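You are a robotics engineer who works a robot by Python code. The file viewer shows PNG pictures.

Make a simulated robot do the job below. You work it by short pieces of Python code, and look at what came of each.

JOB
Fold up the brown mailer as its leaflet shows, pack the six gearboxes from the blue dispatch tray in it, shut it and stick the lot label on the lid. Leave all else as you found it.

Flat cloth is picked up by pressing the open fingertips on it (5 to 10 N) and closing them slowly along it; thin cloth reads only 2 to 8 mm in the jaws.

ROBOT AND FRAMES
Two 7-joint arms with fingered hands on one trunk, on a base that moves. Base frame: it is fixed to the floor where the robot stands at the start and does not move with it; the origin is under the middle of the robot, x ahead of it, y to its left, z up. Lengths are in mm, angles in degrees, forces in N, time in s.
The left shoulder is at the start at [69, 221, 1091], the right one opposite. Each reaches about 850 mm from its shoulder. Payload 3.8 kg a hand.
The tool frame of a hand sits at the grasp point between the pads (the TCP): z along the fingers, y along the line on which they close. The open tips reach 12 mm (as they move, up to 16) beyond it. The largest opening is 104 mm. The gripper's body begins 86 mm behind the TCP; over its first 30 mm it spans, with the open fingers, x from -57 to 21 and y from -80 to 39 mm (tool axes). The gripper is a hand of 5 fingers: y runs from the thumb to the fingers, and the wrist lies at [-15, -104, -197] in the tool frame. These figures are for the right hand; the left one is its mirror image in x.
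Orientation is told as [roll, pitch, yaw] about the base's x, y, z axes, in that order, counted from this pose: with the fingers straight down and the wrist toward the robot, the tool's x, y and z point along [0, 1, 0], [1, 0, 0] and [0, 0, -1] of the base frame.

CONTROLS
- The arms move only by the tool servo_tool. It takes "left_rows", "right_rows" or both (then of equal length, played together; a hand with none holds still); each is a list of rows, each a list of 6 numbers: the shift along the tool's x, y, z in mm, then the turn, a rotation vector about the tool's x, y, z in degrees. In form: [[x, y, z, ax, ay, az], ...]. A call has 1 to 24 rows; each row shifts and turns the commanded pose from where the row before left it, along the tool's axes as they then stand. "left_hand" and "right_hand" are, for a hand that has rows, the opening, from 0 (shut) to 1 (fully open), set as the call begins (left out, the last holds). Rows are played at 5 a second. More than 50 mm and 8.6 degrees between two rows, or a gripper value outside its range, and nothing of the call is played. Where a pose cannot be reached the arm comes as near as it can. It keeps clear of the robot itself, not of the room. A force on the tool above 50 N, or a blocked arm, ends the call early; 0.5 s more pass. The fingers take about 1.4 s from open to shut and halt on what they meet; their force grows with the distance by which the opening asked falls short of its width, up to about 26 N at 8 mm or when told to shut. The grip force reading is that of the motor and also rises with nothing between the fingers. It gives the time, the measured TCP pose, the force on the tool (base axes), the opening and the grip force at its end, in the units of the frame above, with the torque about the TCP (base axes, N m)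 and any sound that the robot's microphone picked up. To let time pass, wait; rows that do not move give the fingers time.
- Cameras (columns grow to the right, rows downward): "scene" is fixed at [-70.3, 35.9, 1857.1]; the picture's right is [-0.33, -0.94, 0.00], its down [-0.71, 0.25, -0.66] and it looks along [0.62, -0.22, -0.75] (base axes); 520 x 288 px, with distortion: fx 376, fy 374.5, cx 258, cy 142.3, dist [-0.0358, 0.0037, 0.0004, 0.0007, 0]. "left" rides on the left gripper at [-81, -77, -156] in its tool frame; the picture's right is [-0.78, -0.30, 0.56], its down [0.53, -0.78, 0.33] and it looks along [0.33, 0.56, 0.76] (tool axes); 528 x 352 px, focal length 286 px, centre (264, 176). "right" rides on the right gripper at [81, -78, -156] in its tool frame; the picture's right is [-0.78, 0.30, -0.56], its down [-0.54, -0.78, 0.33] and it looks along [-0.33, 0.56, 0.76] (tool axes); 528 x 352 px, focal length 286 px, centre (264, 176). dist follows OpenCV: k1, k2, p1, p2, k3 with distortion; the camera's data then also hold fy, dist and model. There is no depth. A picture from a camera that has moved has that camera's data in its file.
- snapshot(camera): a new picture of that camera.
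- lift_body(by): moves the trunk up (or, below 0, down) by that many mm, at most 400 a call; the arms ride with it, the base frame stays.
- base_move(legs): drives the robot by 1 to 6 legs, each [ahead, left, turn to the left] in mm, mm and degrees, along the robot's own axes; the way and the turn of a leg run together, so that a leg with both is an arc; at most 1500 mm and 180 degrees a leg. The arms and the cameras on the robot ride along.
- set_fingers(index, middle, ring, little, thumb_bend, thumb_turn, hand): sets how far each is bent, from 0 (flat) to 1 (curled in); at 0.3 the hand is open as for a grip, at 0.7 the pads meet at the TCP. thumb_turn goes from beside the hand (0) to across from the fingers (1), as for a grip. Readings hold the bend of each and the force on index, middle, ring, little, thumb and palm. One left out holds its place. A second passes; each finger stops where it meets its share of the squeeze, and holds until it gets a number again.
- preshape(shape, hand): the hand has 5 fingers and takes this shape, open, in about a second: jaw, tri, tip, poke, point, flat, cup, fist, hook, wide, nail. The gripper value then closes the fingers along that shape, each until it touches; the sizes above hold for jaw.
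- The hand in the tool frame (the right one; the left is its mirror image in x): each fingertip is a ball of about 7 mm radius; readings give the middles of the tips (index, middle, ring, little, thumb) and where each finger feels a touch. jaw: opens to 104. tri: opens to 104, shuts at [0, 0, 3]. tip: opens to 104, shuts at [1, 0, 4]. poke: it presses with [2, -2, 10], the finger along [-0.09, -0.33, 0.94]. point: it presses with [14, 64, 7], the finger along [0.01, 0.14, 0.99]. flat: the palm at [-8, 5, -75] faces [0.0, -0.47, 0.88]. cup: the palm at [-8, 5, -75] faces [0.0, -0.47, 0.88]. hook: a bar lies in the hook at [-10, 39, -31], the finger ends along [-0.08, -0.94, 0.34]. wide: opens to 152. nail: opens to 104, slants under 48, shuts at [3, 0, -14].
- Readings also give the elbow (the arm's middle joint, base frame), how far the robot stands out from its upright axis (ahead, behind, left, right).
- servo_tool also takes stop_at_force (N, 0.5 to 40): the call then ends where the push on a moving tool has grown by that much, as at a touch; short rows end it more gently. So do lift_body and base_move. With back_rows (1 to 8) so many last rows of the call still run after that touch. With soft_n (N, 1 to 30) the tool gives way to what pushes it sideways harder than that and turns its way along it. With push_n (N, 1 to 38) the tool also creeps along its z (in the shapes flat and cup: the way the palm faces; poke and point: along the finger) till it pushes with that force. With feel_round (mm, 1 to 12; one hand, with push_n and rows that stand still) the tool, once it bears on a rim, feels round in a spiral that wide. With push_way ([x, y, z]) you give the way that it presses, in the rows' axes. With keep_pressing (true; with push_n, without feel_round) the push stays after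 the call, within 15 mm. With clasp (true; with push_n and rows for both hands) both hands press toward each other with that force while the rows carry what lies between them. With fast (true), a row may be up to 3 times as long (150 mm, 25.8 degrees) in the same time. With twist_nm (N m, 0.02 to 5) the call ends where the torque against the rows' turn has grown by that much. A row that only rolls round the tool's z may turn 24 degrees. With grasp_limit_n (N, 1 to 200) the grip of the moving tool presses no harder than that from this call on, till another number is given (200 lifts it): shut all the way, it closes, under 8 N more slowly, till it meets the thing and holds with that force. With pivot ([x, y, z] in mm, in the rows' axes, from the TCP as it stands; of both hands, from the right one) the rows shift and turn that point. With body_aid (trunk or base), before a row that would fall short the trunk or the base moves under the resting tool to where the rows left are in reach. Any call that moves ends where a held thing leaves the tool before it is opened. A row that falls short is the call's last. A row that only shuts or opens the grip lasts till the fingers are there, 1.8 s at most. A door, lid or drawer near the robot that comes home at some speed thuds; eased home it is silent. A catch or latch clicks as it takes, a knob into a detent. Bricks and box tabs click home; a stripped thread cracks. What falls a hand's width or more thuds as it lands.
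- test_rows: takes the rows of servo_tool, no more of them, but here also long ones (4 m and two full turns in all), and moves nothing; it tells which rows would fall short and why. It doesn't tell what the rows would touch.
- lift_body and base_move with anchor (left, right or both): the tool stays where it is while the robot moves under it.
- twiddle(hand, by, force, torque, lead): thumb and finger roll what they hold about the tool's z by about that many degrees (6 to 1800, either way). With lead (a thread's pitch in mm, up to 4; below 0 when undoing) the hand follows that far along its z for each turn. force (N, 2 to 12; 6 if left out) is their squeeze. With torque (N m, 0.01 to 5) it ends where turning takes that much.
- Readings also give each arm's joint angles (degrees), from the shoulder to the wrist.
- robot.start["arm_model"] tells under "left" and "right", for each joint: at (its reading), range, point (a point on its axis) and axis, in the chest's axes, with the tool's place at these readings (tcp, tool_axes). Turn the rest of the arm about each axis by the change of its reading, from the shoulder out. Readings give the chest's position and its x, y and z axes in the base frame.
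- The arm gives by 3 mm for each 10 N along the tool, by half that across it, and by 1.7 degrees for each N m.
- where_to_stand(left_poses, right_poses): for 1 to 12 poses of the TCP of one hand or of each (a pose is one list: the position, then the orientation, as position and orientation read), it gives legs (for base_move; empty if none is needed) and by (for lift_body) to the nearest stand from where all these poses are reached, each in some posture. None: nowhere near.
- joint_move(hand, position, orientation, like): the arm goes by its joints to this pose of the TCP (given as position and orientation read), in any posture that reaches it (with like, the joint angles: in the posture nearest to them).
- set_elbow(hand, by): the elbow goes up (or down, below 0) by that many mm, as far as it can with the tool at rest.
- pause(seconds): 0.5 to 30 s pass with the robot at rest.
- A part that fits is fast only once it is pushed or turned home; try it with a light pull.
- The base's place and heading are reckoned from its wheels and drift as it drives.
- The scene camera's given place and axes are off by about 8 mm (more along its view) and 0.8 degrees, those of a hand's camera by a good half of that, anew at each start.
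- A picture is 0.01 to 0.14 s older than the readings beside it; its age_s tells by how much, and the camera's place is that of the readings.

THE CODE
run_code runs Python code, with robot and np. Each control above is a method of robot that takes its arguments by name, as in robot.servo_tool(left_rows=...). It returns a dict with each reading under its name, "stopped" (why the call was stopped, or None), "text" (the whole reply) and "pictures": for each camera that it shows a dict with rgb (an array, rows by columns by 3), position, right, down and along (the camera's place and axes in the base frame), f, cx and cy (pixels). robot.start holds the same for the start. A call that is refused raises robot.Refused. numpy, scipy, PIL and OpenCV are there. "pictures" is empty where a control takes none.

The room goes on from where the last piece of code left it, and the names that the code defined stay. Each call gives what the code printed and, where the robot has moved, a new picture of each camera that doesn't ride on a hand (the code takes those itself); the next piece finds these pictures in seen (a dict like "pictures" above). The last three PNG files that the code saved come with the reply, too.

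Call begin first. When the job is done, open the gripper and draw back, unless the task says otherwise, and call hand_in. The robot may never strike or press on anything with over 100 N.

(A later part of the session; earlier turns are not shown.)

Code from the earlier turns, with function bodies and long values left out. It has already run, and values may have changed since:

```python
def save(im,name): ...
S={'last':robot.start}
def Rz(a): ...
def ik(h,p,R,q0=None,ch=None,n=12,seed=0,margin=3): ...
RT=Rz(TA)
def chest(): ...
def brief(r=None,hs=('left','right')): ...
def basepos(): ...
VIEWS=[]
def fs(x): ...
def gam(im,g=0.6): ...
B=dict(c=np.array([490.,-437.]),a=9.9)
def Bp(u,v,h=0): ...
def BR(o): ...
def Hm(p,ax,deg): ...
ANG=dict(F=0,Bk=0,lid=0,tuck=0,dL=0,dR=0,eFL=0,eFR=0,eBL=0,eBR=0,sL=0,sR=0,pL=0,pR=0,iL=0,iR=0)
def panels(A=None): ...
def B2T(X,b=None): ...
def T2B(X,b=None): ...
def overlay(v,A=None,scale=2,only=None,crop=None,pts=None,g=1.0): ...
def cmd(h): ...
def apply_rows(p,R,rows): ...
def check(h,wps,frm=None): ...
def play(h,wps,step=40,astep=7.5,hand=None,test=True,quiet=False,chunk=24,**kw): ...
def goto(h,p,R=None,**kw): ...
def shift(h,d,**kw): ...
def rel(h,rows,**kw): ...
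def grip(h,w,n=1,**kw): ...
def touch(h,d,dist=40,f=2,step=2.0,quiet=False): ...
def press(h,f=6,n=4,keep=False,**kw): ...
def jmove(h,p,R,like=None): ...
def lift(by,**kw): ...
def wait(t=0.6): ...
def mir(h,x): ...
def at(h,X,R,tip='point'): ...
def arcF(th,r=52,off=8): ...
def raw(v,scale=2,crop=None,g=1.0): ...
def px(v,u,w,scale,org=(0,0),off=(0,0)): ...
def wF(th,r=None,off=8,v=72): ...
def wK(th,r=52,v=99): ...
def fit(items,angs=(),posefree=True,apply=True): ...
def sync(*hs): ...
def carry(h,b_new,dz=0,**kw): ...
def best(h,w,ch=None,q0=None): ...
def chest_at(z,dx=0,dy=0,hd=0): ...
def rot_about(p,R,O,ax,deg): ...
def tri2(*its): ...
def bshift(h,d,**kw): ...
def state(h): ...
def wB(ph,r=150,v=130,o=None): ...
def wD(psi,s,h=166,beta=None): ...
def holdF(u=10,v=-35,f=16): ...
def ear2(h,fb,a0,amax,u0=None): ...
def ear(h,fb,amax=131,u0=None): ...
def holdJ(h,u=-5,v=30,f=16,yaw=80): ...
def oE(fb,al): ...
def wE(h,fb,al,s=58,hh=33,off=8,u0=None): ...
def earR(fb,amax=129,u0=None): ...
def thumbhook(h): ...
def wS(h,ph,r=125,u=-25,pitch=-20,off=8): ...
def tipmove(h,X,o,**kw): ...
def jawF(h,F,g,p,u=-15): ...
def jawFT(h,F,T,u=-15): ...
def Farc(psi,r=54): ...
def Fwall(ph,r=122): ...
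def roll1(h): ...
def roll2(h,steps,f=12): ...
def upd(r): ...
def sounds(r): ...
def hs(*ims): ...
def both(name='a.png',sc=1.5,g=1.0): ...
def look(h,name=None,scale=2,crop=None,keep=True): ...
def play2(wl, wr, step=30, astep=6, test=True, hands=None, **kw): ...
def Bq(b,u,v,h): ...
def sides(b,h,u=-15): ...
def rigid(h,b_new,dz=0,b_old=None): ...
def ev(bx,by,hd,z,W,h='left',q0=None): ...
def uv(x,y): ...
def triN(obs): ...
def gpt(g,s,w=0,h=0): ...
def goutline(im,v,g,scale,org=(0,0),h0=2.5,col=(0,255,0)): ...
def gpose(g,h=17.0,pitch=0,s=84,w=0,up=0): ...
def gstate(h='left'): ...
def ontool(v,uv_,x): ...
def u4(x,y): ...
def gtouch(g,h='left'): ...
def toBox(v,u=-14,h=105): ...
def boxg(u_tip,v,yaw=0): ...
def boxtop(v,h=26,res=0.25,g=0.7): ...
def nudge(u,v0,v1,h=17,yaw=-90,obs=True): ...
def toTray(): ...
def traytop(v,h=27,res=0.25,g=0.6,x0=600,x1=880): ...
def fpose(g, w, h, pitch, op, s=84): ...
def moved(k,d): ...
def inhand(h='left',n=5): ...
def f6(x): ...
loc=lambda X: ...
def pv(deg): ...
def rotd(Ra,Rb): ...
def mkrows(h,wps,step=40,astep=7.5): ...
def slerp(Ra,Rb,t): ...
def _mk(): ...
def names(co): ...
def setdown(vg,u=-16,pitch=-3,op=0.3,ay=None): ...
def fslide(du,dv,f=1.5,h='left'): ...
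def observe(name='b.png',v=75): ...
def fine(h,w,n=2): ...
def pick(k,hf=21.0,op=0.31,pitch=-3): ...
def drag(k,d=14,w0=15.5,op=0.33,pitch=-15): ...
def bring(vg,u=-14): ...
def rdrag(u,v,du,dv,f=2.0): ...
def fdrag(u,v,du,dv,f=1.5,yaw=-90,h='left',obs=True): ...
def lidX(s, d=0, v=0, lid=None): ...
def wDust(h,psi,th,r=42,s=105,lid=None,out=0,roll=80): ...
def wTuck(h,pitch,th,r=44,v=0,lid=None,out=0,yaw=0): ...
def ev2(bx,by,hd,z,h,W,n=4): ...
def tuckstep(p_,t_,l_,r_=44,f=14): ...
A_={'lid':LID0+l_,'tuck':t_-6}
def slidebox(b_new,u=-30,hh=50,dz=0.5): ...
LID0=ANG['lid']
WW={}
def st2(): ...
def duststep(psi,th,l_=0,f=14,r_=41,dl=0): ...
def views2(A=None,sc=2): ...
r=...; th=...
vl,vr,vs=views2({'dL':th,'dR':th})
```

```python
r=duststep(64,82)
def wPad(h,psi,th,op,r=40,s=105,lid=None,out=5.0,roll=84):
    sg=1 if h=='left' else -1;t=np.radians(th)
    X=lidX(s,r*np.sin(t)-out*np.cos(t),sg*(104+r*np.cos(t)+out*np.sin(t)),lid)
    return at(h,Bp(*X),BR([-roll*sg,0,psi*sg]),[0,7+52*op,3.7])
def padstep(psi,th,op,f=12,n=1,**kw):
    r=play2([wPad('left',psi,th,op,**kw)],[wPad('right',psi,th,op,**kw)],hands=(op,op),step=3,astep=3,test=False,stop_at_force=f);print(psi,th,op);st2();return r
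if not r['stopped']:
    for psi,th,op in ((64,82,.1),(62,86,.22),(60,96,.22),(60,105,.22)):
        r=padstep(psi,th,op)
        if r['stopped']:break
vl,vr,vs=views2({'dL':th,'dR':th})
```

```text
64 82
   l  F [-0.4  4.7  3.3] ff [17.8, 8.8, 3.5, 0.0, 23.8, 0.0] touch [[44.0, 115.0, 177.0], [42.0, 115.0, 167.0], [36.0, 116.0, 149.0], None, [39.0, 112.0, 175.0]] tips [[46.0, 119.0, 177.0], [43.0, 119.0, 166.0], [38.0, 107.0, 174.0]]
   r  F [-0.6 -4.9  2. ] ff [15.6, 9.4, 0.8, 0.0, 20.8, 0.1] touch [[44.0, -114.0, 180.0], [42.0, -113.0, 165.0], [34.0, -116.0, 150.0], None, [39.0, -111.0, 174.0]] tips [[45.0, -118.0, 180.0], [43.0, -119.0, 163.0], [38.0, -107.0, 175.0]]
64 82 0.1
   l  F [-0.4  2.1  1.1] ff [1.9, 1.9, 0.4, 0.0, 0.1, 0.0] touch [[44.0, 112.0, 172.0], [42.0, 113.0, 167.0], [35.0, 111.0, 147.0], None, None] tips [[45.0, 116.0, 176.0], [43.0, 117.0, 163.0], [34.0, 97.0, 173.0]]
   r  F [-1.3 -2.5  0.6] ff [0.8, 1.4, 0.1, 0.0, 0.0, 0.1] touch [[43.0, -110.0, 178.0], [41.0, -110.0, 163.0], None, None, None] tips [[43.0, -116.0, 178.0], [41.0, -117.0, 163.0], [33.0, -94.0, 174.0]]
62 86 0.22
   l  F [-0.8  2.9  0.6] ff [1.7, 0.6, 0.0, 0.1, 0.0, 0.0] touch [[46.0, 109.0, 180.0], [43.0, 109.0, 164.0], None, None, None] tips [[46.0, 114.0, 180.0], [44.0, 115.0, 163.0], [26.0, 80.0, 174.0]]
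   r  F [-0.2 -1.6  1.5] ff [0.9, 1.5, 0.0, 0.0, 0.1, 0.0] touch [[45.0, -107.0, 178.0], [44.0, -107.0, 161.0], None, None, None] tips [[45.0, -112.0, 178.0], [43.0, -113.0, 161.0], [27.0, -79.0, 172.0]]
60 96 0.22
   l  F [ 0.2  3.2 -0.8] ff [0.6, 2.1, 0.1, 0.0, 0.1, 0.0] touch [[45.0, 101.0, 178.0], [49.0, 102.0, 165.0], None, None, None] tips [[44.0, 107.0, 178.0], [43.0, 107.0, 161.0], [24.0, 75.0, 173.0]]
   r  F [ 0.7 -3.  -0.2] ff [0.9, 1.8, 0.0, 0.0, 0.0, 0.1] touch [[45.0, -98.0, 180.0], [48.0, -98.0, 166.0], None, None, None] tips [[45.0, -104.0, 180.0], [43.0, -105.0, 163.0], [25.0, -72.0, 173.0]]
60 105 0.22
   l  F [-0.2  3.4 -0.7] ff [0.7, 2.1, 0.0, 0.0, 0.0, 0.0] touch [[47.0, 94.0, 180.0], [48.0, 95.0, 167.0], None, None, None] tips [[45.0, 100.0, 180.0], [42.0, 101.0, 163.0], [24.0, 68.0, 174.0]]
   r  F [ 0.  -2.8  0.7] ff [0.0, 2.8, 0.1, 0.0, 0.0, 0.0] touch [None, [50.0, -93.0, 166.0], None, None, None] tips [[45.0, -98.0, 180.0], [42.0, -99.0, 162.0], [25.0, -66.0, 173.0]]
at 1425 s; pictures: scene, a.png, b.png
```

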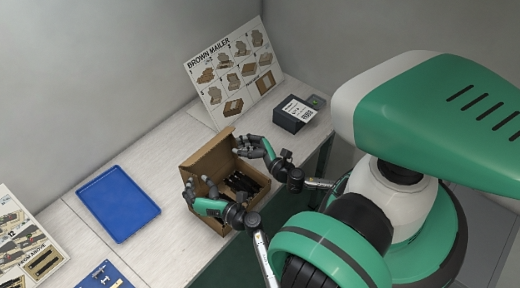

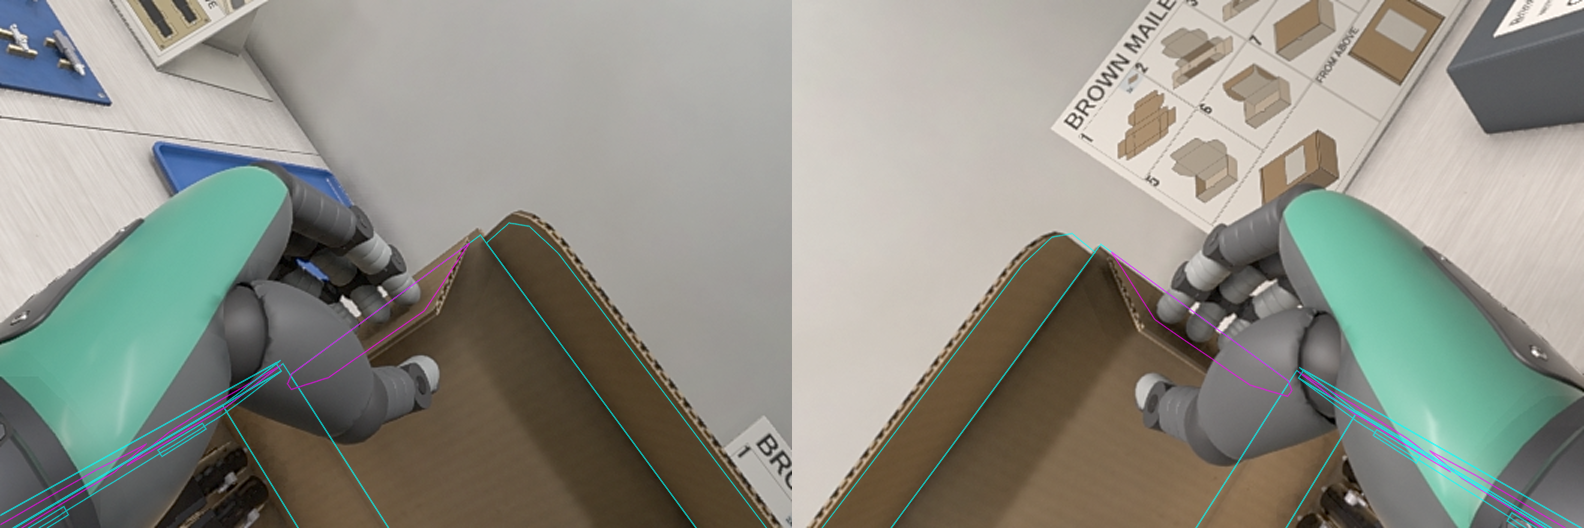

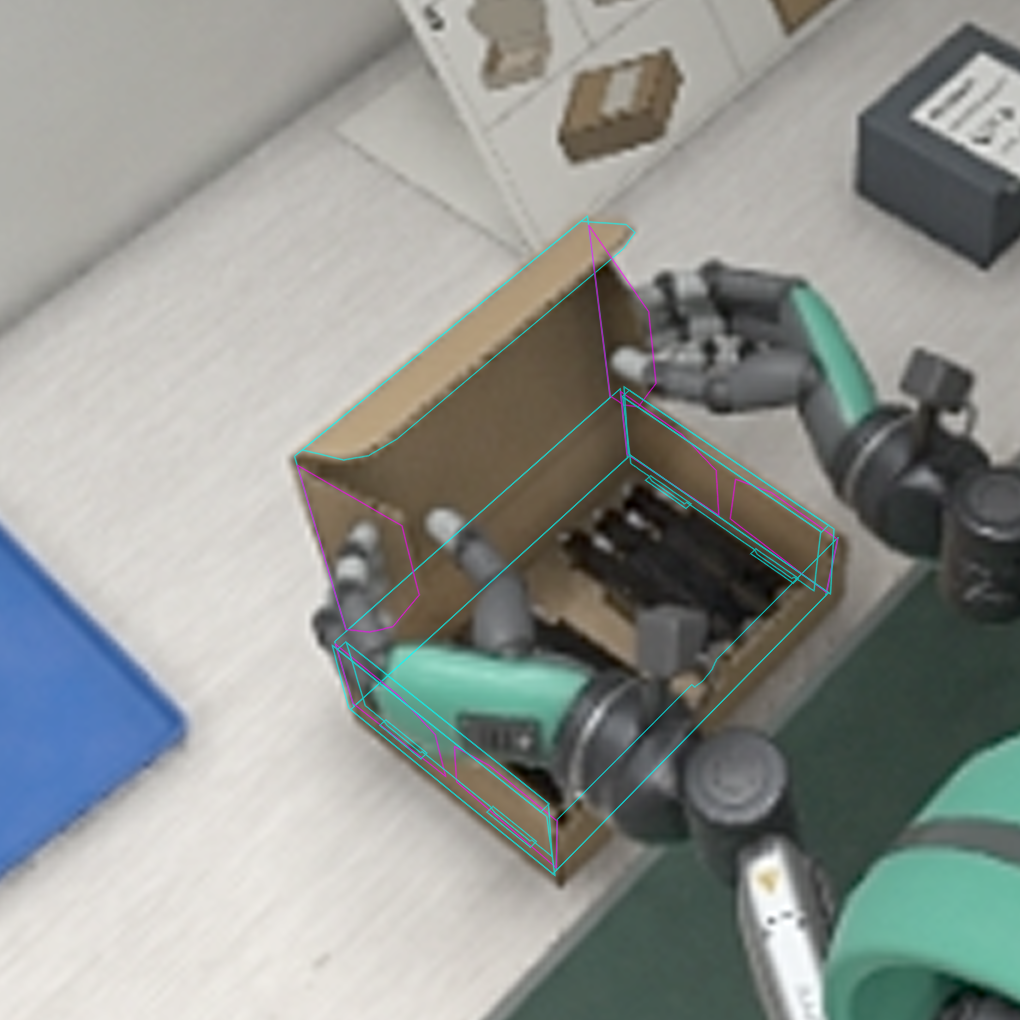

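```python
for psi,th,op in ((60,90,.22),(60,72,.3),(58,62,.35)):
    r=padstep(psi,th,op)
def rel2(dl,**kw):
    return play2([(cmd('left')[0]+Rz(B['a'])@np.array(dl),cmd('left')[1])],[(cmd('right')[0]+Rz(B['a'])@(np.array(dl)*[1,-1,1]),cmd('right')[1])],**kw)
r=rel2([-45,8,0],step=8,stop_at_force=5);r=rel2([-15,50,0],step=15,stop_at_force=6);sync()
vl=look('left');vr=look('right');vs=look('scene');A_={'dL':79,'dR':79}
save(overlay(vl,A_,scale=3,g=0.7),'a.png');save(overlay(vr,A_,scale=3,g=0.7),'b.png');save(overlay(vs,A_,scale=6,crop=(130,90,300,260),g=0.7),'c.png')
```

```text
60 90 0.22
   l  F [-0.4  1.2  0.5] ff [0.8, 0.8, 0.1, 0.0, 0.0, 0.0] touch [[46.0, 105.0, 179.0], [46.0, 104.0, 164.0], None, None, None] tips [[45.0, 111.0, 179.0], [43.0, 111.0, 162.0], [25.0, 78.0, 173.0]]
   r  F [-0.  -1.  -0.3] ff [0.8, 0.2, 0.1, 0.0, 0.0, 0.0] touch [[45.0, -102.0, 179.0], None, None, None, None] tips [[45.0, -108.0, 180.0], [42.0, -109.0, 163.0], [25.0, -76.0, 173.0]]
60 72 0.3
   l  F [ 0.2 -0.2 -0.2] ff [0.3, 0.2, 0.0, 0.0, 0.1, 0.1] touch [] tips [[49.0, 120.0, 179.0], [47.0, 121.0, 163.0], [24.0, 81.0, 173.0]]
   r  F [ 0.8  0.3 -1.3] ff [0.2, 0.1, 0.0, 0.0, 0.0, 0.0] touch [] tips [[49.0, -121.0, 178.0], [48.0, -122.0, 162.0], [25.0, -83.0, 172.0]]
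58 62 0.35
   l  F [0.1 0.3 0.7] ff [0.1, 0.0, 0.0, 0.0, 0.0, 0.0] touch [] tips [[52.0, 127.0, 180.0], [51.0, 128.0, 162.0], [24.0, 85.0, 175.0]]
   r  F [-0.1  0.1  0.2] ff [0.0, 0.1, 0.0, 0.0, 0.0, 0.0] touch [] tips [[52.0, -127.0, 180.0], [50.0, -128.0, 163.0], [24.0, -85.0, 173.0]]
EXTRA {'right hand out of reach, approached as far as the arm can': 'row 6 (row 6: joint 7 at its end (1 is at the shoulder); short by 4.0 mm and 0.0 degrees)'}
TXT right hand out of reach, approached as far as the arm can: row 6 (row 6: joint 7 at its end (1 is at the shoulder); short by 4.0 mm and 0.0 degrees)
NOT MOVED left hand would fall short: row 1 (row 1: joint 7 at its end (1 is at the shoulder); short by 48.0 mm and 0.0 degrees; another posture of the arm reaches the last pose; with body_aid the robot looks for a place from which the rows are in reach)
left fingertips at the last pose, as now bent (base frame): [[498.0, 64.0, 960.0], [496.0, 64.0, 943.0], [491.0, 65.0, 927.0], [477.0, 67.0, 913.0], [496.0, 13.0, 954.0]]
Traceback (most recent call last):
  File "code192", line 5, in <module>
    r=rel2([-45,8,0],step=8,stop_at_force=5);r=rel2([-15,50,0],step=15,stop_at_force=6);sync()
                                               ~~~~^^^^^^^^^^^^^^^^^^^^^^^^^^^^^^^^^^^^
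  File "code192", line 4, in rel2
    return play2([(cmd('left')[0]+Rz(B['a'])@np.array(dl),cmd('left')[1])],[(cmd('right')[0]+Rz(B['a'])@(np.array(dl)*[1,-1,1]),cmd('right')[1])],**kw)
  File "code113", line 11, in play2
    if not ok:print('NOT MOVED',t);raise RuntimeError('short')
                                   ^^^^^^^^^^^^^^^^^^^^^^^^^^^
RuntimeError: short
at 1432 s; pictures: scene
```

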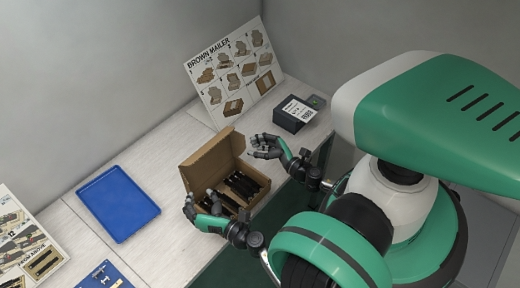

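```python
sync();brief()
for h in ('left','right'):
    print(h,RT.T@np.array(S['last'][h+'_elbow']),[(round(s_[0]),s_[1].round(0).tolist(),s_[2].round(0).tolist()) for s_ in ik(h,*cmd(h),n=8)])
vl=look('left');vr=look('right');vs=look('scene');A_={'dL':79,'dR':79}
save(overlay(vl,A_,scale=3,g=0.7),'a.png');save(overlay(vr,A_,scale=3,g=0.7),'b.png');save(overlay(vs,A_,scale=6,crop=(130,90,300,260),g=0.7),'c.png')
```

```text
t=1432.4 stop=None
 left: p=[ 455.9 -275.9  955.4] o=[-84.3   0.4  58. ] F=[ 0.2 -0.7  0.1] w=36.5 g=0.1 ff=[0.0, 0.0, 0.1, 0.1, 0.0, 0.0] q=[-23   3 -19 112 -90 -24 173]
 right: p=[ 457.3 -505.9  954.5] o=[ 84.    0.1 -58. ] F=[-0.3  0.1  0. ] w=36.4 g=0.0 ff=[0.1, 0.1, 0.1, 0.1, 0.1, 0.0] q=[-25   3 -15 113 -89 -21 173]
left [ -78.6 -154.7 1006.2] [(32, [-5.0, 31.0, -44.0, 112.0, 108.0, 53.0, 1.0], [10.0, -25.0, 1023.0]), (6, [-28.0, -17.0, -7.0, 112.0, -133.0, -5.0, -158.0], [-89.0, -252.0, 1028.0]), (4, [-28.0, -19.0, -7.0, 112.0, 37.0, 4.0, 31.0], [-89.0, -257.0, 1030.0]), (4, [23.0, 44.0, -77.0, 112.0, -58.0, -74.0, -168.0], [110.0, 24.0, 1073.0])]
right [ -80.3 -613.1 1006. ] [(31, [-7.0, 35.0, -41.0, 113.0, 109.0, 52.0, 3.0], [11.0, -753.0, 1033.0]), (7, [-28.0, -16.0, -4.0, 113.0, -136.0, -4.0, -153.0], [-88.0, -519.0, 1027.0]), (6, [-28.0, -17.0, -4.0, 113.0, 37.0, 3.0, 33.0], [-88.0, -517.0, 1027.0]), (5, [20.0, 48.0, -74.0, 113.0, -59.0, -72.0, -167.0], [105.0, -800.0, 1081.0]), (3, [-28.0, -20.0, -2.0, 113.0, 159.0, -3.0, -91.0], [-87.0, -503.0, 1032.0])]
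at 1432 s; pictures: scene, a.png, b.png, c.png
```

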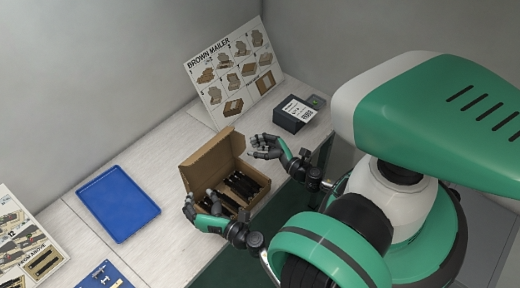

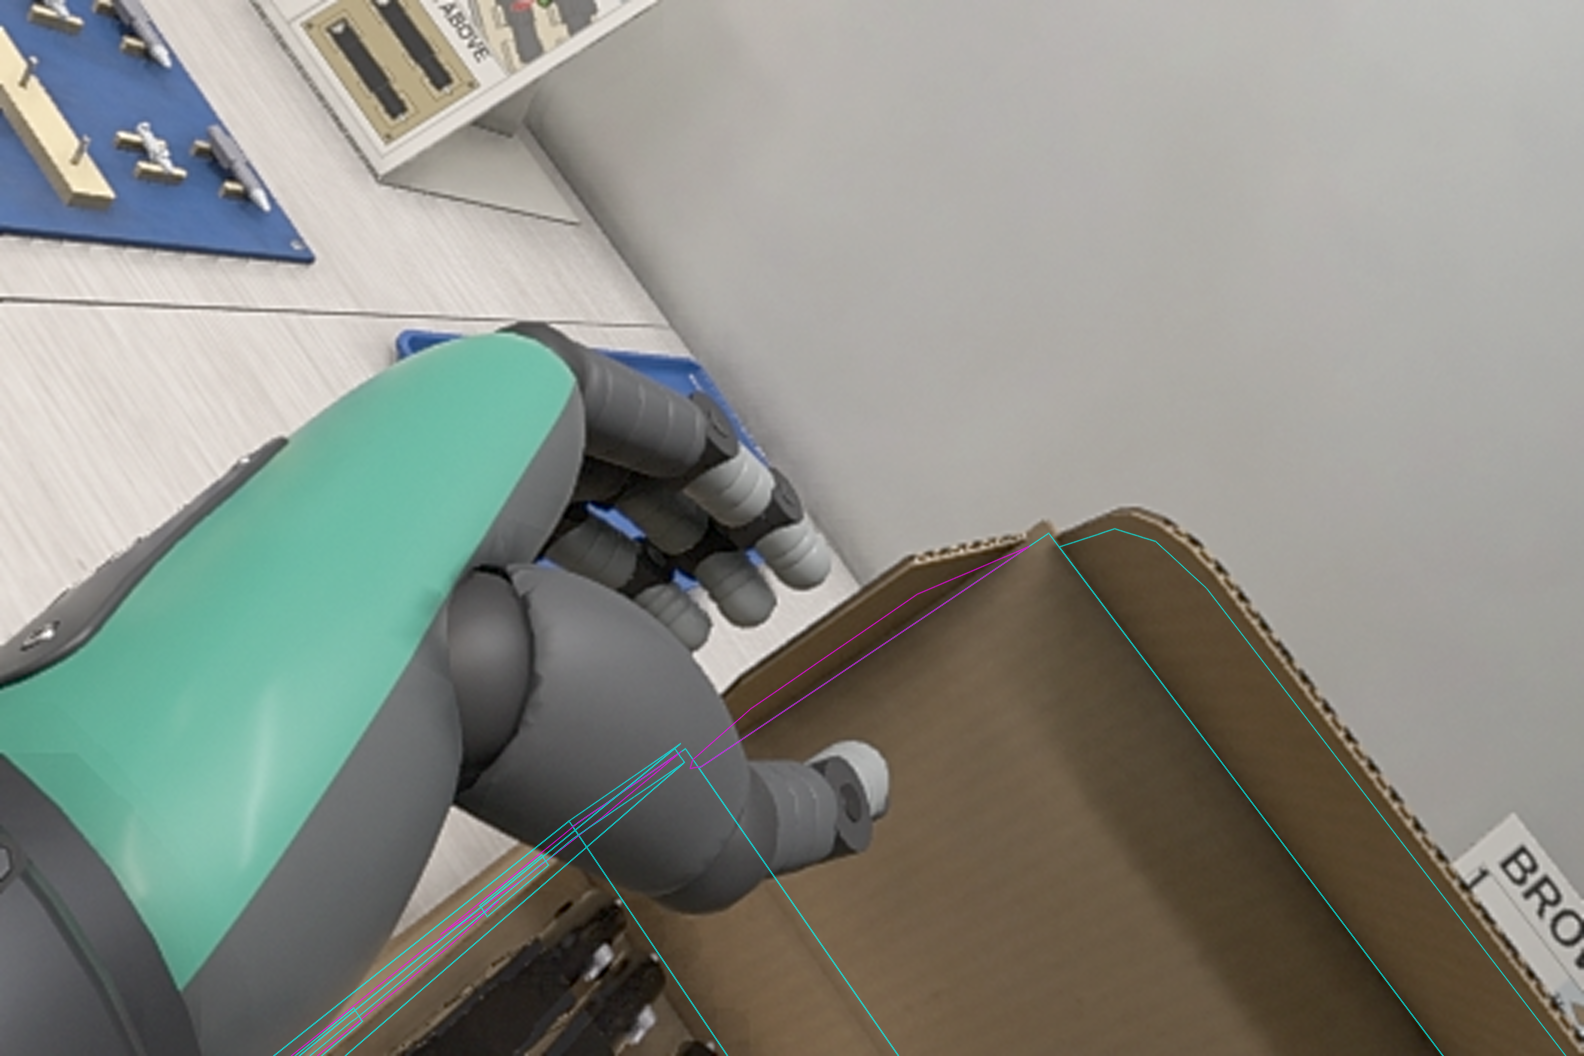

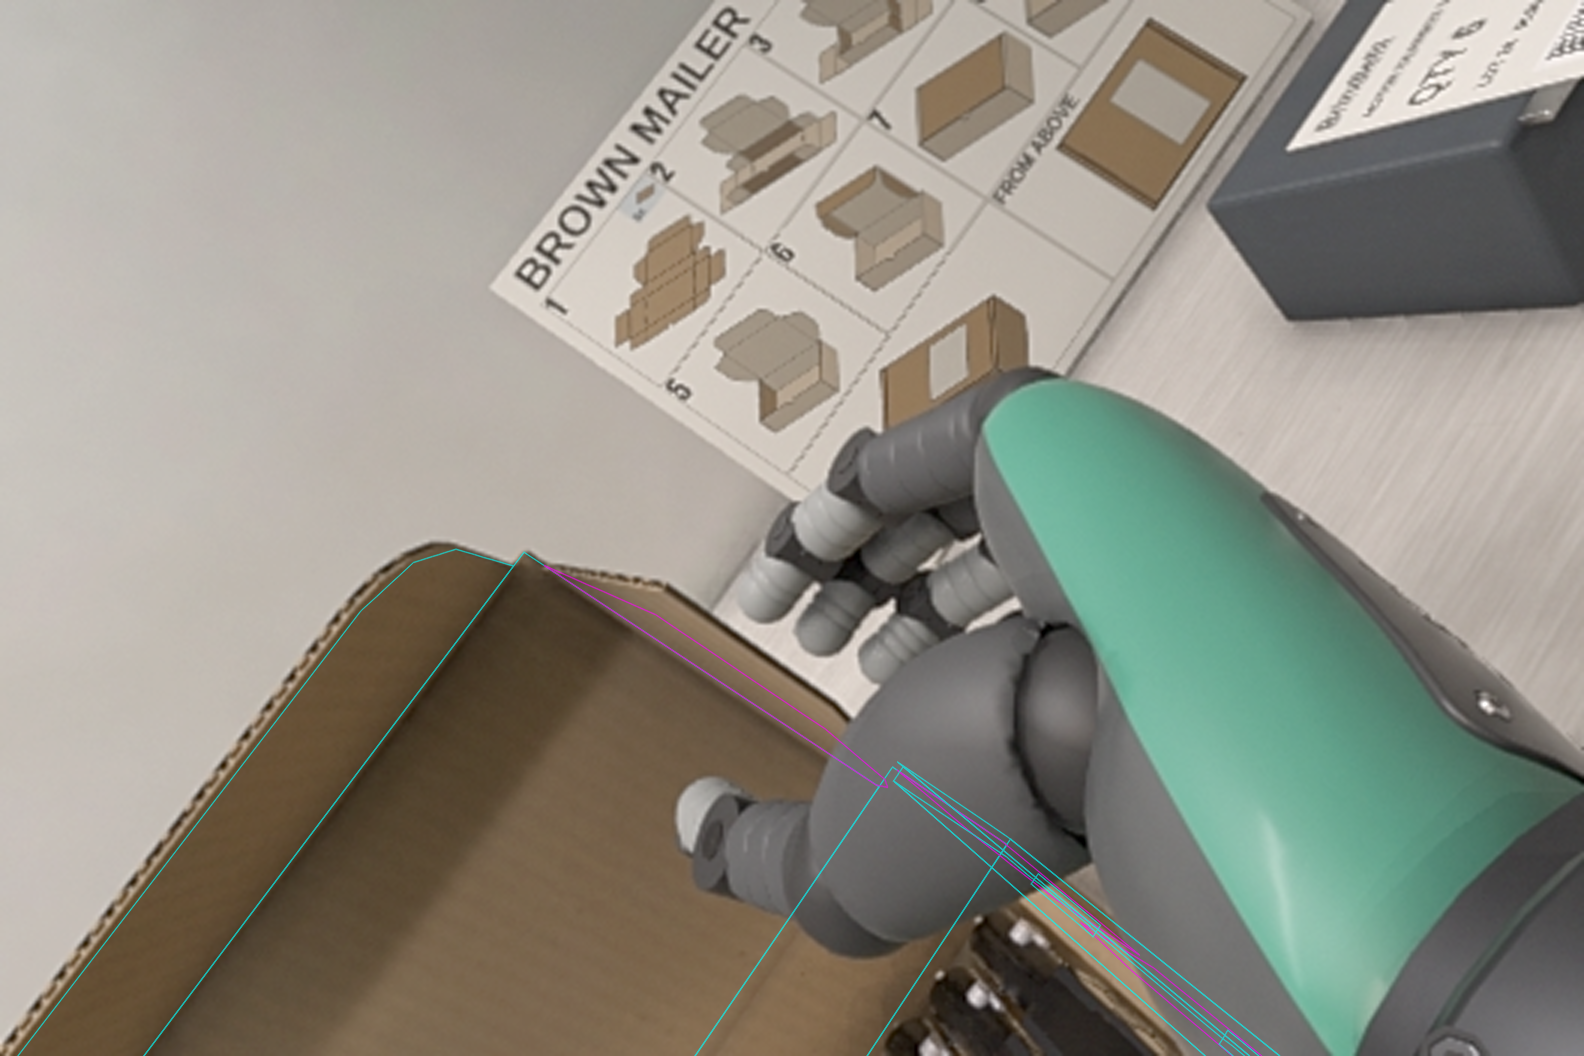

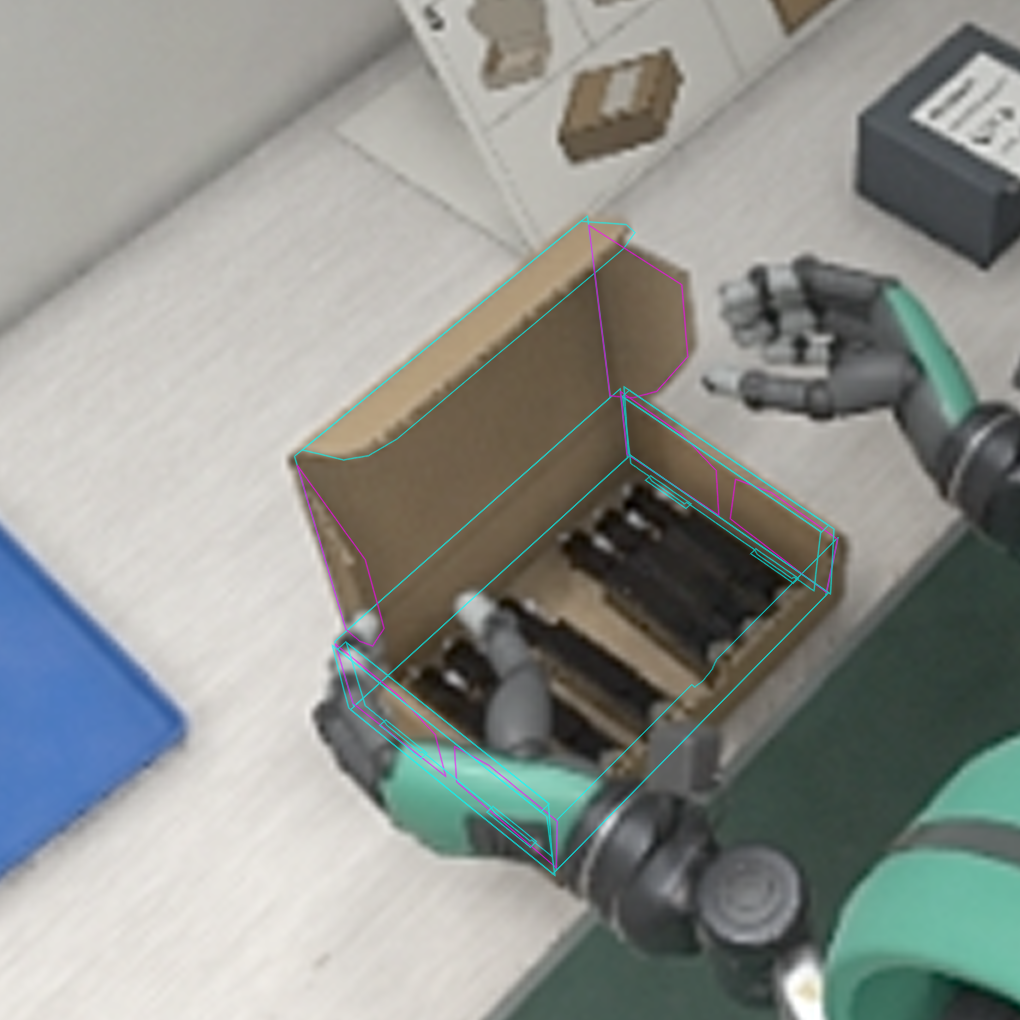

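```python
ANG.update(dL=71,dR=71,tuck=58)
r=upd(robot.base_move(legs=[[-60,0,0]]));print(r['stopped'])
lift(50)
r=upd(robot.base_move(legs=[[-170,0,0]]));print(r['stopped']);sync();print(basepos(),chest()[0]);DX=basepos()[0]-7.8
for h in ('left','right'):
    sg=1 if h=='left' else -1
    w=(Bp(-40,sg*230,200)+[DX,0,50],BR([0,0,-60*sg]));s_=ik(h,w[0],w[1],q0=np.array([20,48,-25,110,70,-70,-25.]),n=1);print(s_[0][1].round(0))
    jmove(h,w[0],w[1],like=s_[0][1]);sync()
```

```text
None
t=1435.8 stop=None
 left: p=[ 394.7 -274.1 1005.5] o=[-84.    0.4  58.1] F=[0.1 0.6 0.8] w=36.5 g=0.1 ff=[0.1, 0.1, 0.1, 0.1, 0.1, 0.1] q=[-22   6 -21 111 -86 -26 172]
 right: p=[ 396.3 -506.7 1004.9] o=[ 83.8   0.3 -58.1] F=[0.1 0.6 0.3] w=36.4 g=0.0 ff=[0.1, 0.0, 0.0, 0.1, 0.0, 0.0] q=[-25   5 -16 113 -86 -22 172]
EXTRA {'stopped in leg 1': 'the robot was blocked (base on something outside, right, 0.17 m up); the commanded pose is now the measured one'}
TXT stopped in leg 1: the robot was blocked (base on something outside, right, 0.17 m up); the commanded pose is now the measured one
stopped in leg 1: the robot was blocked (base on something outside, right, 0.17 m up); the commanded pose is now the measured one
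[-176.5 -380.8    1.1] [-211.7 -383.6 1332.1]
[ 19.  53. -20. 111.  77. -72. -33.]
t=1448.6 stop=None
 left: p=[ 241.6 -161.9 1029.9] o=[  0.2   0.  -60.1] F=[-0.7 -0.2  0. ] w=36.6 g=0.0 ff=[0.0, 0.0, 0.0, 0.0, 0.0, 0.1] q=[ 18  54 -20 112  77 -71 -32]
[ 12.  57. -14. 112.  80. -70. -34.]
t=1453.2 stop=None
 right: p=[ 241.  -621.1 1031.1] o=[-0.2 -0.2 60.3] F=[ 0.3 -0.3  0.1] w=36.3 g=0.0 ff=[0.0, 0.0, 0.0, 0.1, 0.0, 0.0] q=[ 12  57 -13 112  80 -71 -35]
at 1454 s; pictures: scene
```

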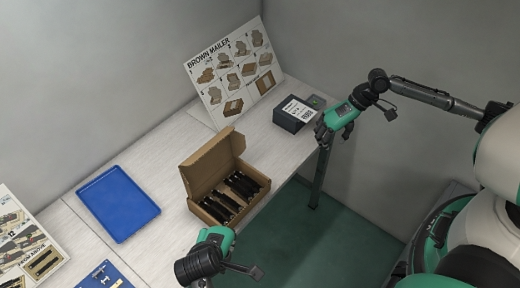

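```python
r=upd(robot.base_move(legs=[[120,12,0],[64,0,0]]));print(r['stopped']);lift(-50);print(basepos(),chest()[0])
vs=look('scene');vl,vr=both(g=0.7)
s0=[v_ for v_ in VIEWS if v_['cam']=='scene'];print([(v_['id'],np.round(v_['base']).tolist()) for v_ in s0][-16:])
save(hs(raw(VIEWS[243],3,(300,120,520,288),g=0.6),raw(vs,3,(300,120,520,288),g=0.6)),'c.png')
save(overlay(vl,scale=3,g=0.7),'a.png');save(overlay(vr,scale=3,g=0.7),'b.png')
```

```text
None
t=1458.3 stop=None
 left: p=[ 426.5 -148.6  979.6] o=[  0.    0.  -60.1] F=[0.2 1.1 0. ] w=36.6 g=0.0 ff=[0.0, 0.1, 0.1, 0.1, 0.0, 0.0] q=[ 19  56 -20 113  78 -70 -32]
 right: p=[ 425.6 -608.8  981.2] o=[ 0.   0.  59.9] F=[ 0.1  0.1 -0.1] w=36.3 g=0.2 ff=[0.0, 0.0, 0.0, 0.0, 0.0, 0.0] q=[ 12  59 -14 114  81 -69 -34]
[   2.8 -369.     0.9] [ -16.9 -368.6 1282.4]
views 261 262
[(106, [180.0, -274.0, 12.0]), (109, [180.0, -274.0, 12.0]), (114, [180.0, -274.0, 12.0]), (118, [180.0, -274.0, 12.0]), (131, [180.0, -274.0, 12.0]), (154, [180.0, -274.0, 12.0]), (199, [249.0, -261.0, 12.0]), (234, [157.0, -278.0, 12.0]), (236, [157.0, -278.0, 12.0]), (238, [157.0, -278.0, 12.0]), (243, [207.0, -320.0, 32.0]), (250, [207.0, -320.0, 32.0]), (253, [207.0, -320.0, 32.0]), (256, [207.0, -320.0, 32.0]), (259, [207.0, -320.0, 32.0]), (260, [196.0, -312.0, 33.0])]
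at 1458 s; pictures: scene, c.png, a.png, b.png
```

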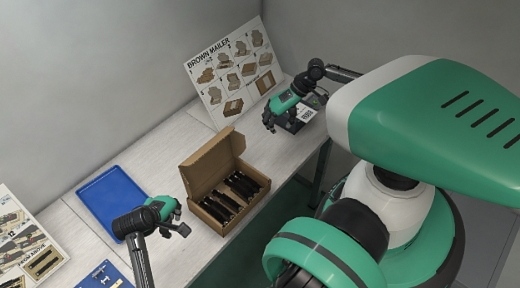

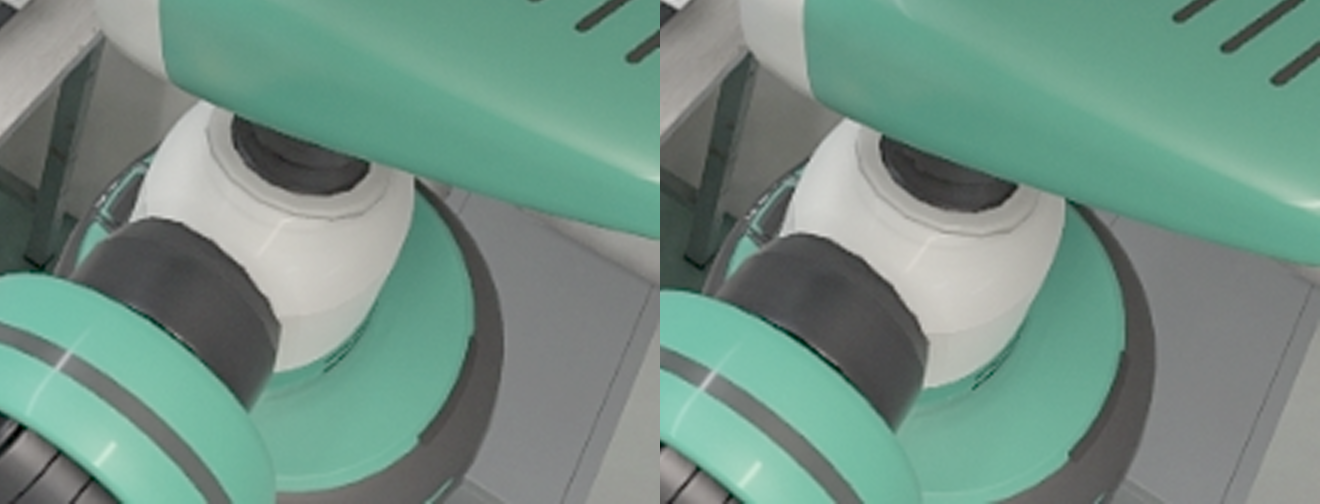

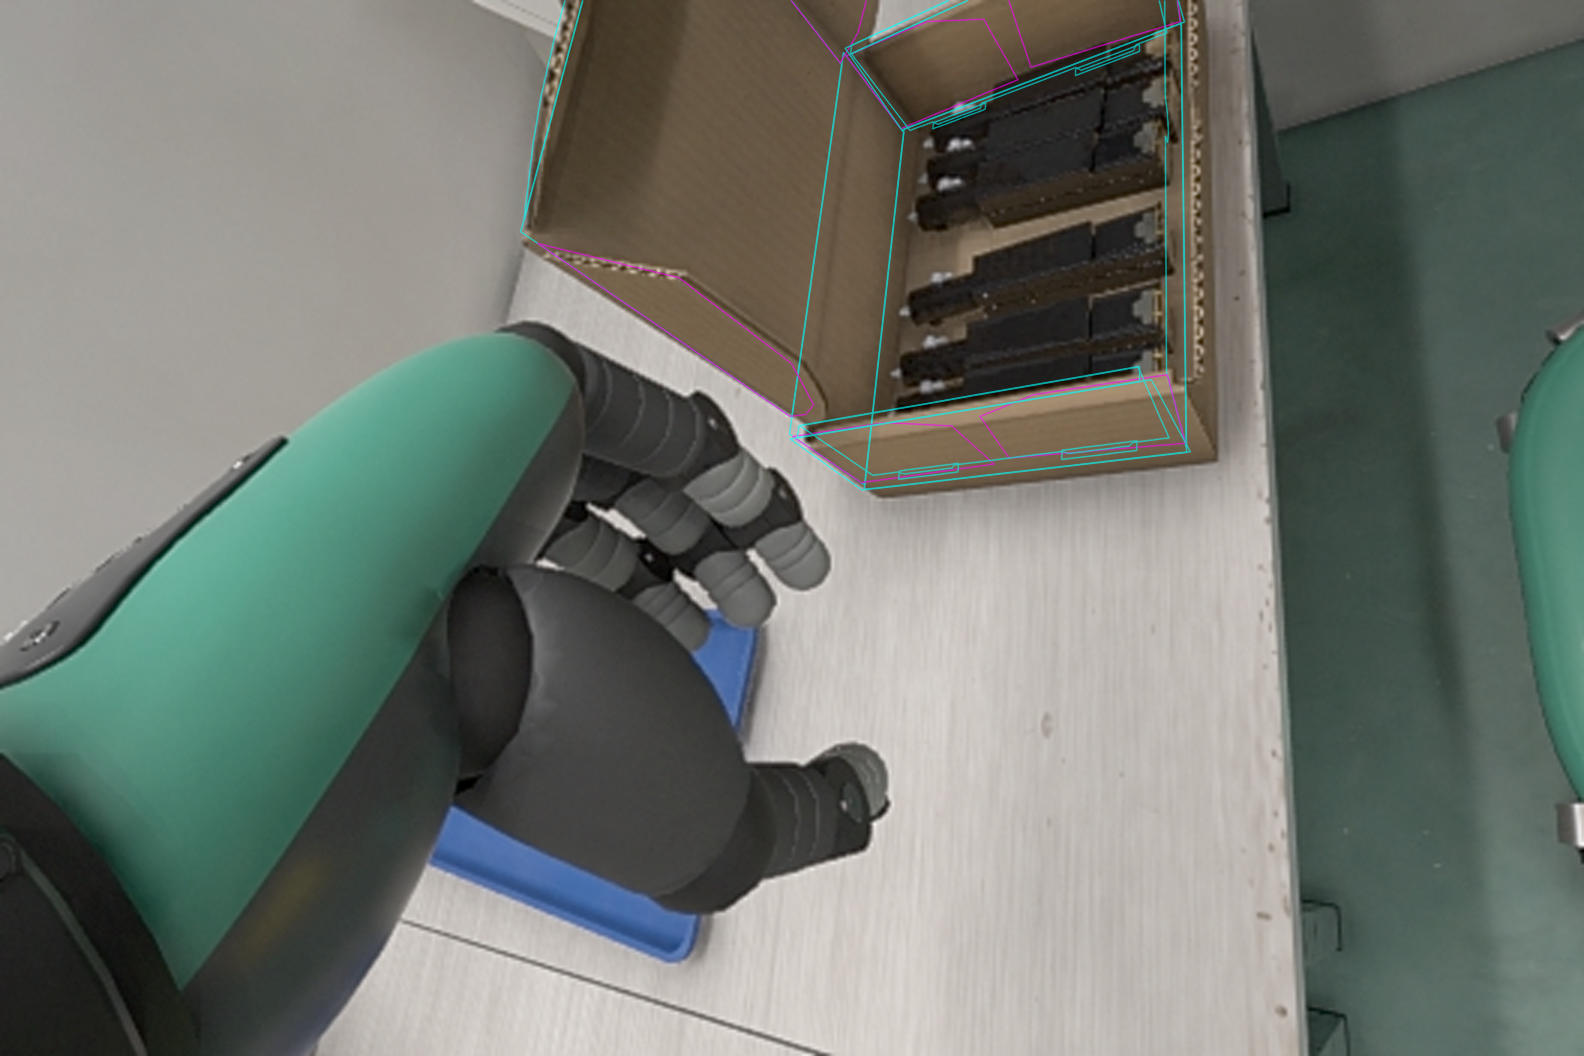

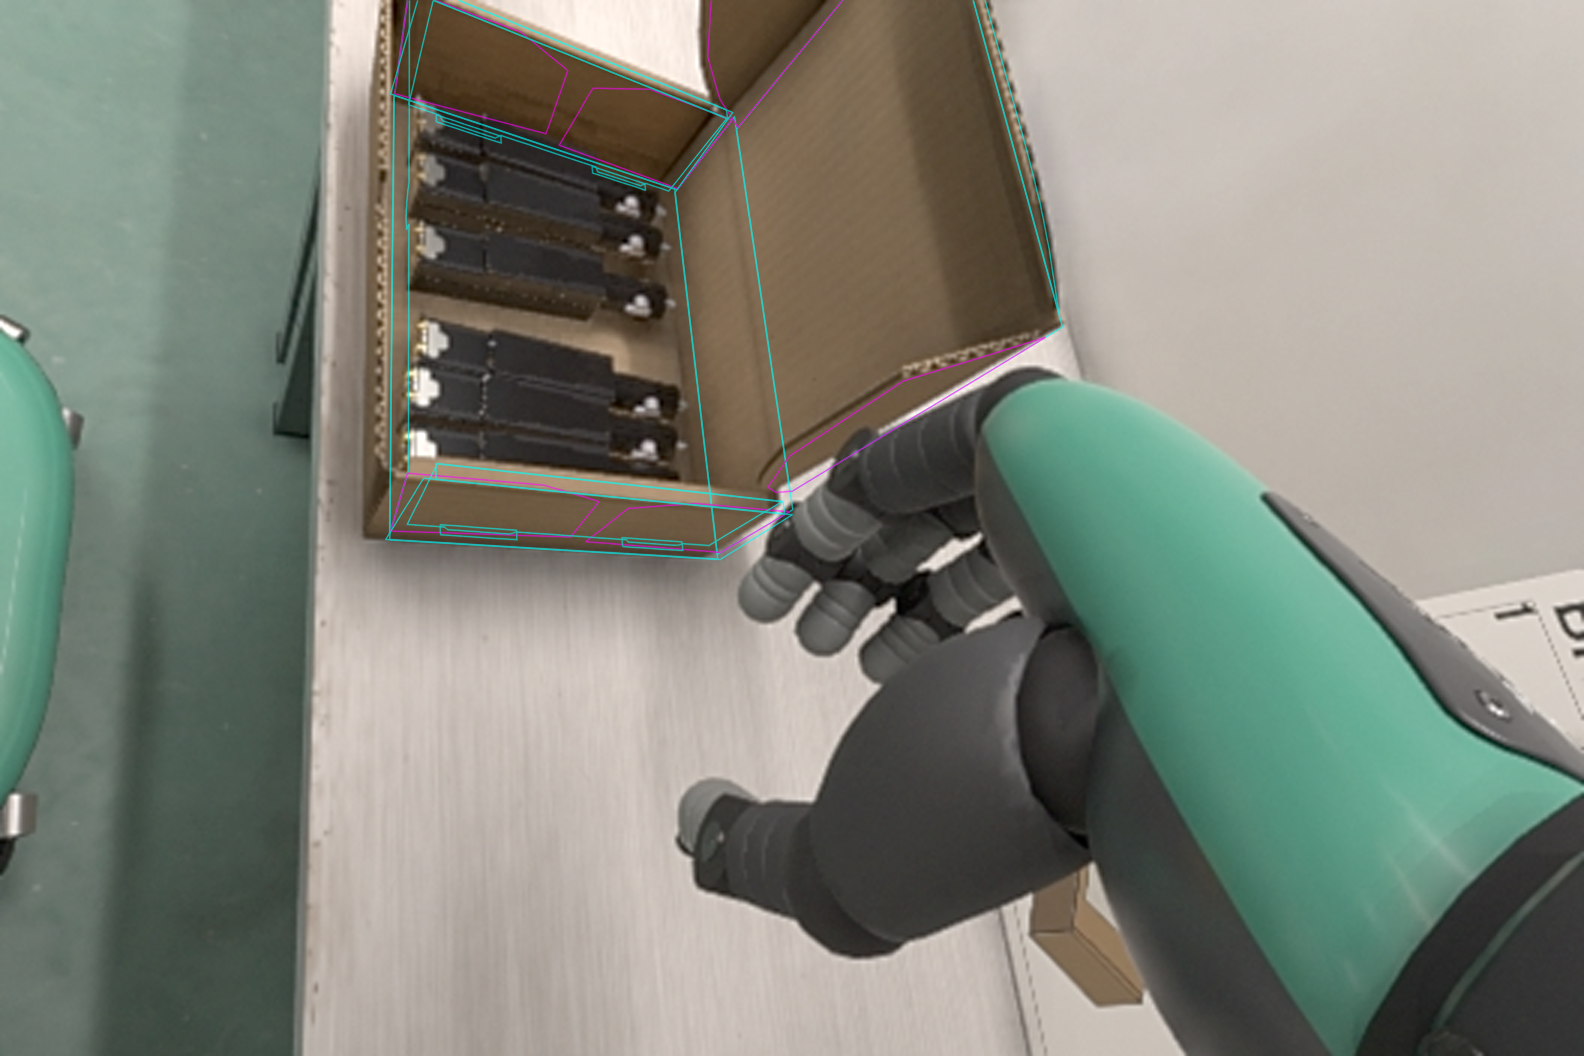

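```python
fit([(px(vl,1218,461,3),'sL',(-78,115)),(px(vl,879,497,3),'sL',(78,115)),(px(vl,803,445,3),'sL',(78,180)),(px(vl,523,241,3),'lid',(292.5,104)),(px(vl,686,275,3),'dL',(266,160)),(px(vl,1198,379,3),'F',(-141,112.5)),
     (px(vr,364,537,3),'sR',(-78,-115)),(px(vr,778,508,3),'sR',(78,-180)),(px(vr,716,104,3),'sL',(78,180)),(px(vr,1062,324,3),'lid',(292.5,-104)),(px(vr,382,472,3),'F',(-141,-112.5)),(px(vr,903,369,3),'dR',(266,-160)),
     (px(vl,558,50,3),'tuck',((351.5,-79),(351.5,79))),(px(vr,1010,70,3),'tuck',((351.5,-79),(351.5,79)))],('lid','F','tuck','dL','dR'))
def slidebox(b_new,u=-45,hh=50,dz=0.5):
    wl,wr=sides(B,90,u)
    play2([(Bp(u-20,170,130),BR([0,0,-80])),wl[0]],[(Bp(u-20,-170,130),BR([0,0,80])),wr[0]],hands=(.3,.3),grasp_limit_n=14,step=20,stop_at_force=5)
    if S['last']['stopped']:return
    fine('left',wl[0]);fine('right',wr[0])
    r=play2(*sides(B,hh,u),stop_at_force=4,step=6)
    if r['stopped']:return r
    play2(*[x*4 for x in sides(B,hh,u)],hands=(0,0),test=False);brief()
    Wl=[rigid('left',b_new,dz)];Wr=[rigid('right',b_new,dz)]
    r=play2(Wl,Wr,step=4,astep=1.5,stop_at_force=15);brief()
    if r['stopped']:return r
    B.update(c=b_new['c'].copy(),a=b_new['a'])
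    play2([cmd('left')]*3,[cmd('right')]*3,hands=(.3,.3),test=False)
    play2(*sides(B,90,u),step=10);play2([(Bp(u-20,170,130),BR([0,0,-80])),(Bp(-40,230,200),BR([0,0,-60]))],[(Bp(u-20,-170,130),BR([0,0,80])),(Bp(-40,-230,200),BR([0,0,60]))]);sync()
slidebox(dict(c=np.array([488.,-388.]),a=0.0))
vl,vr=both(g=0.7);save(overlay(vl,scale=3,g=0.7),'a.png');save(overlay(vr,scale=3,g=0.7),'b.png')
```

```text
fit {'c': array([ 456.5, -389.4]), 'a': 0.6765205402503824} {'lid': -3.1, 'F': 83.8, 'tuck': 59.1, 'dL': 72.0, 'dR': 70.3} res [3.  1.1 1.1 1.7 0.9 2.9 1.  0.8 1.2 3.2 2.8 0.1 1.3 1.3]
t=1475.2 stop=None
 left: p=[ 410.9 -278.7  831. ] o=[  0.2  -0.2 -89.5] F=[ 0.4 -2.1  0.8] w=6.1 g=13.7 ff=[6.7, 4.3, 2.0, 2.0, 11.9, 0.0] q=[ 26  33 -42  91  72 -69 -62]
 right: p=[ 414.2 -501.2  832.3] o=[-0.5  0.  90.8] F=[ 0.9  3.5 -0.1] w=4.2 g=14.8 ff=[8.0, 3.9, 1.4, 1.9, 12.2, 0.0] q=[ 22  37 -36  92  75 -71 -67]
t=1477.5 stop=None
 left: p=[ 444.4 -275.9  832.9] o=[  0.2  -0.1 -90.5] F=[ 0.2 -3.2  0.2] w=5.4 g=14.4 ff=[6.1, 4.6, 2.0, 2.4, 11.6, 0.1] q=[ 31  29 -42  82  73 -71 -66]
 right: p=[ 445.1 -499.3  831.5] o=[-0.3  0.1 90.3] F=[0.6 3.7 0.5] w=4.1 g=14.0 ff=[8.1, 3.9, 1.3, 1.9, 11.5, 0.1] q=[ 27  33 -37  84  75 -73 -69]
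views 263 264
at 1483 s; pictures: scene, a.png, b.png
```

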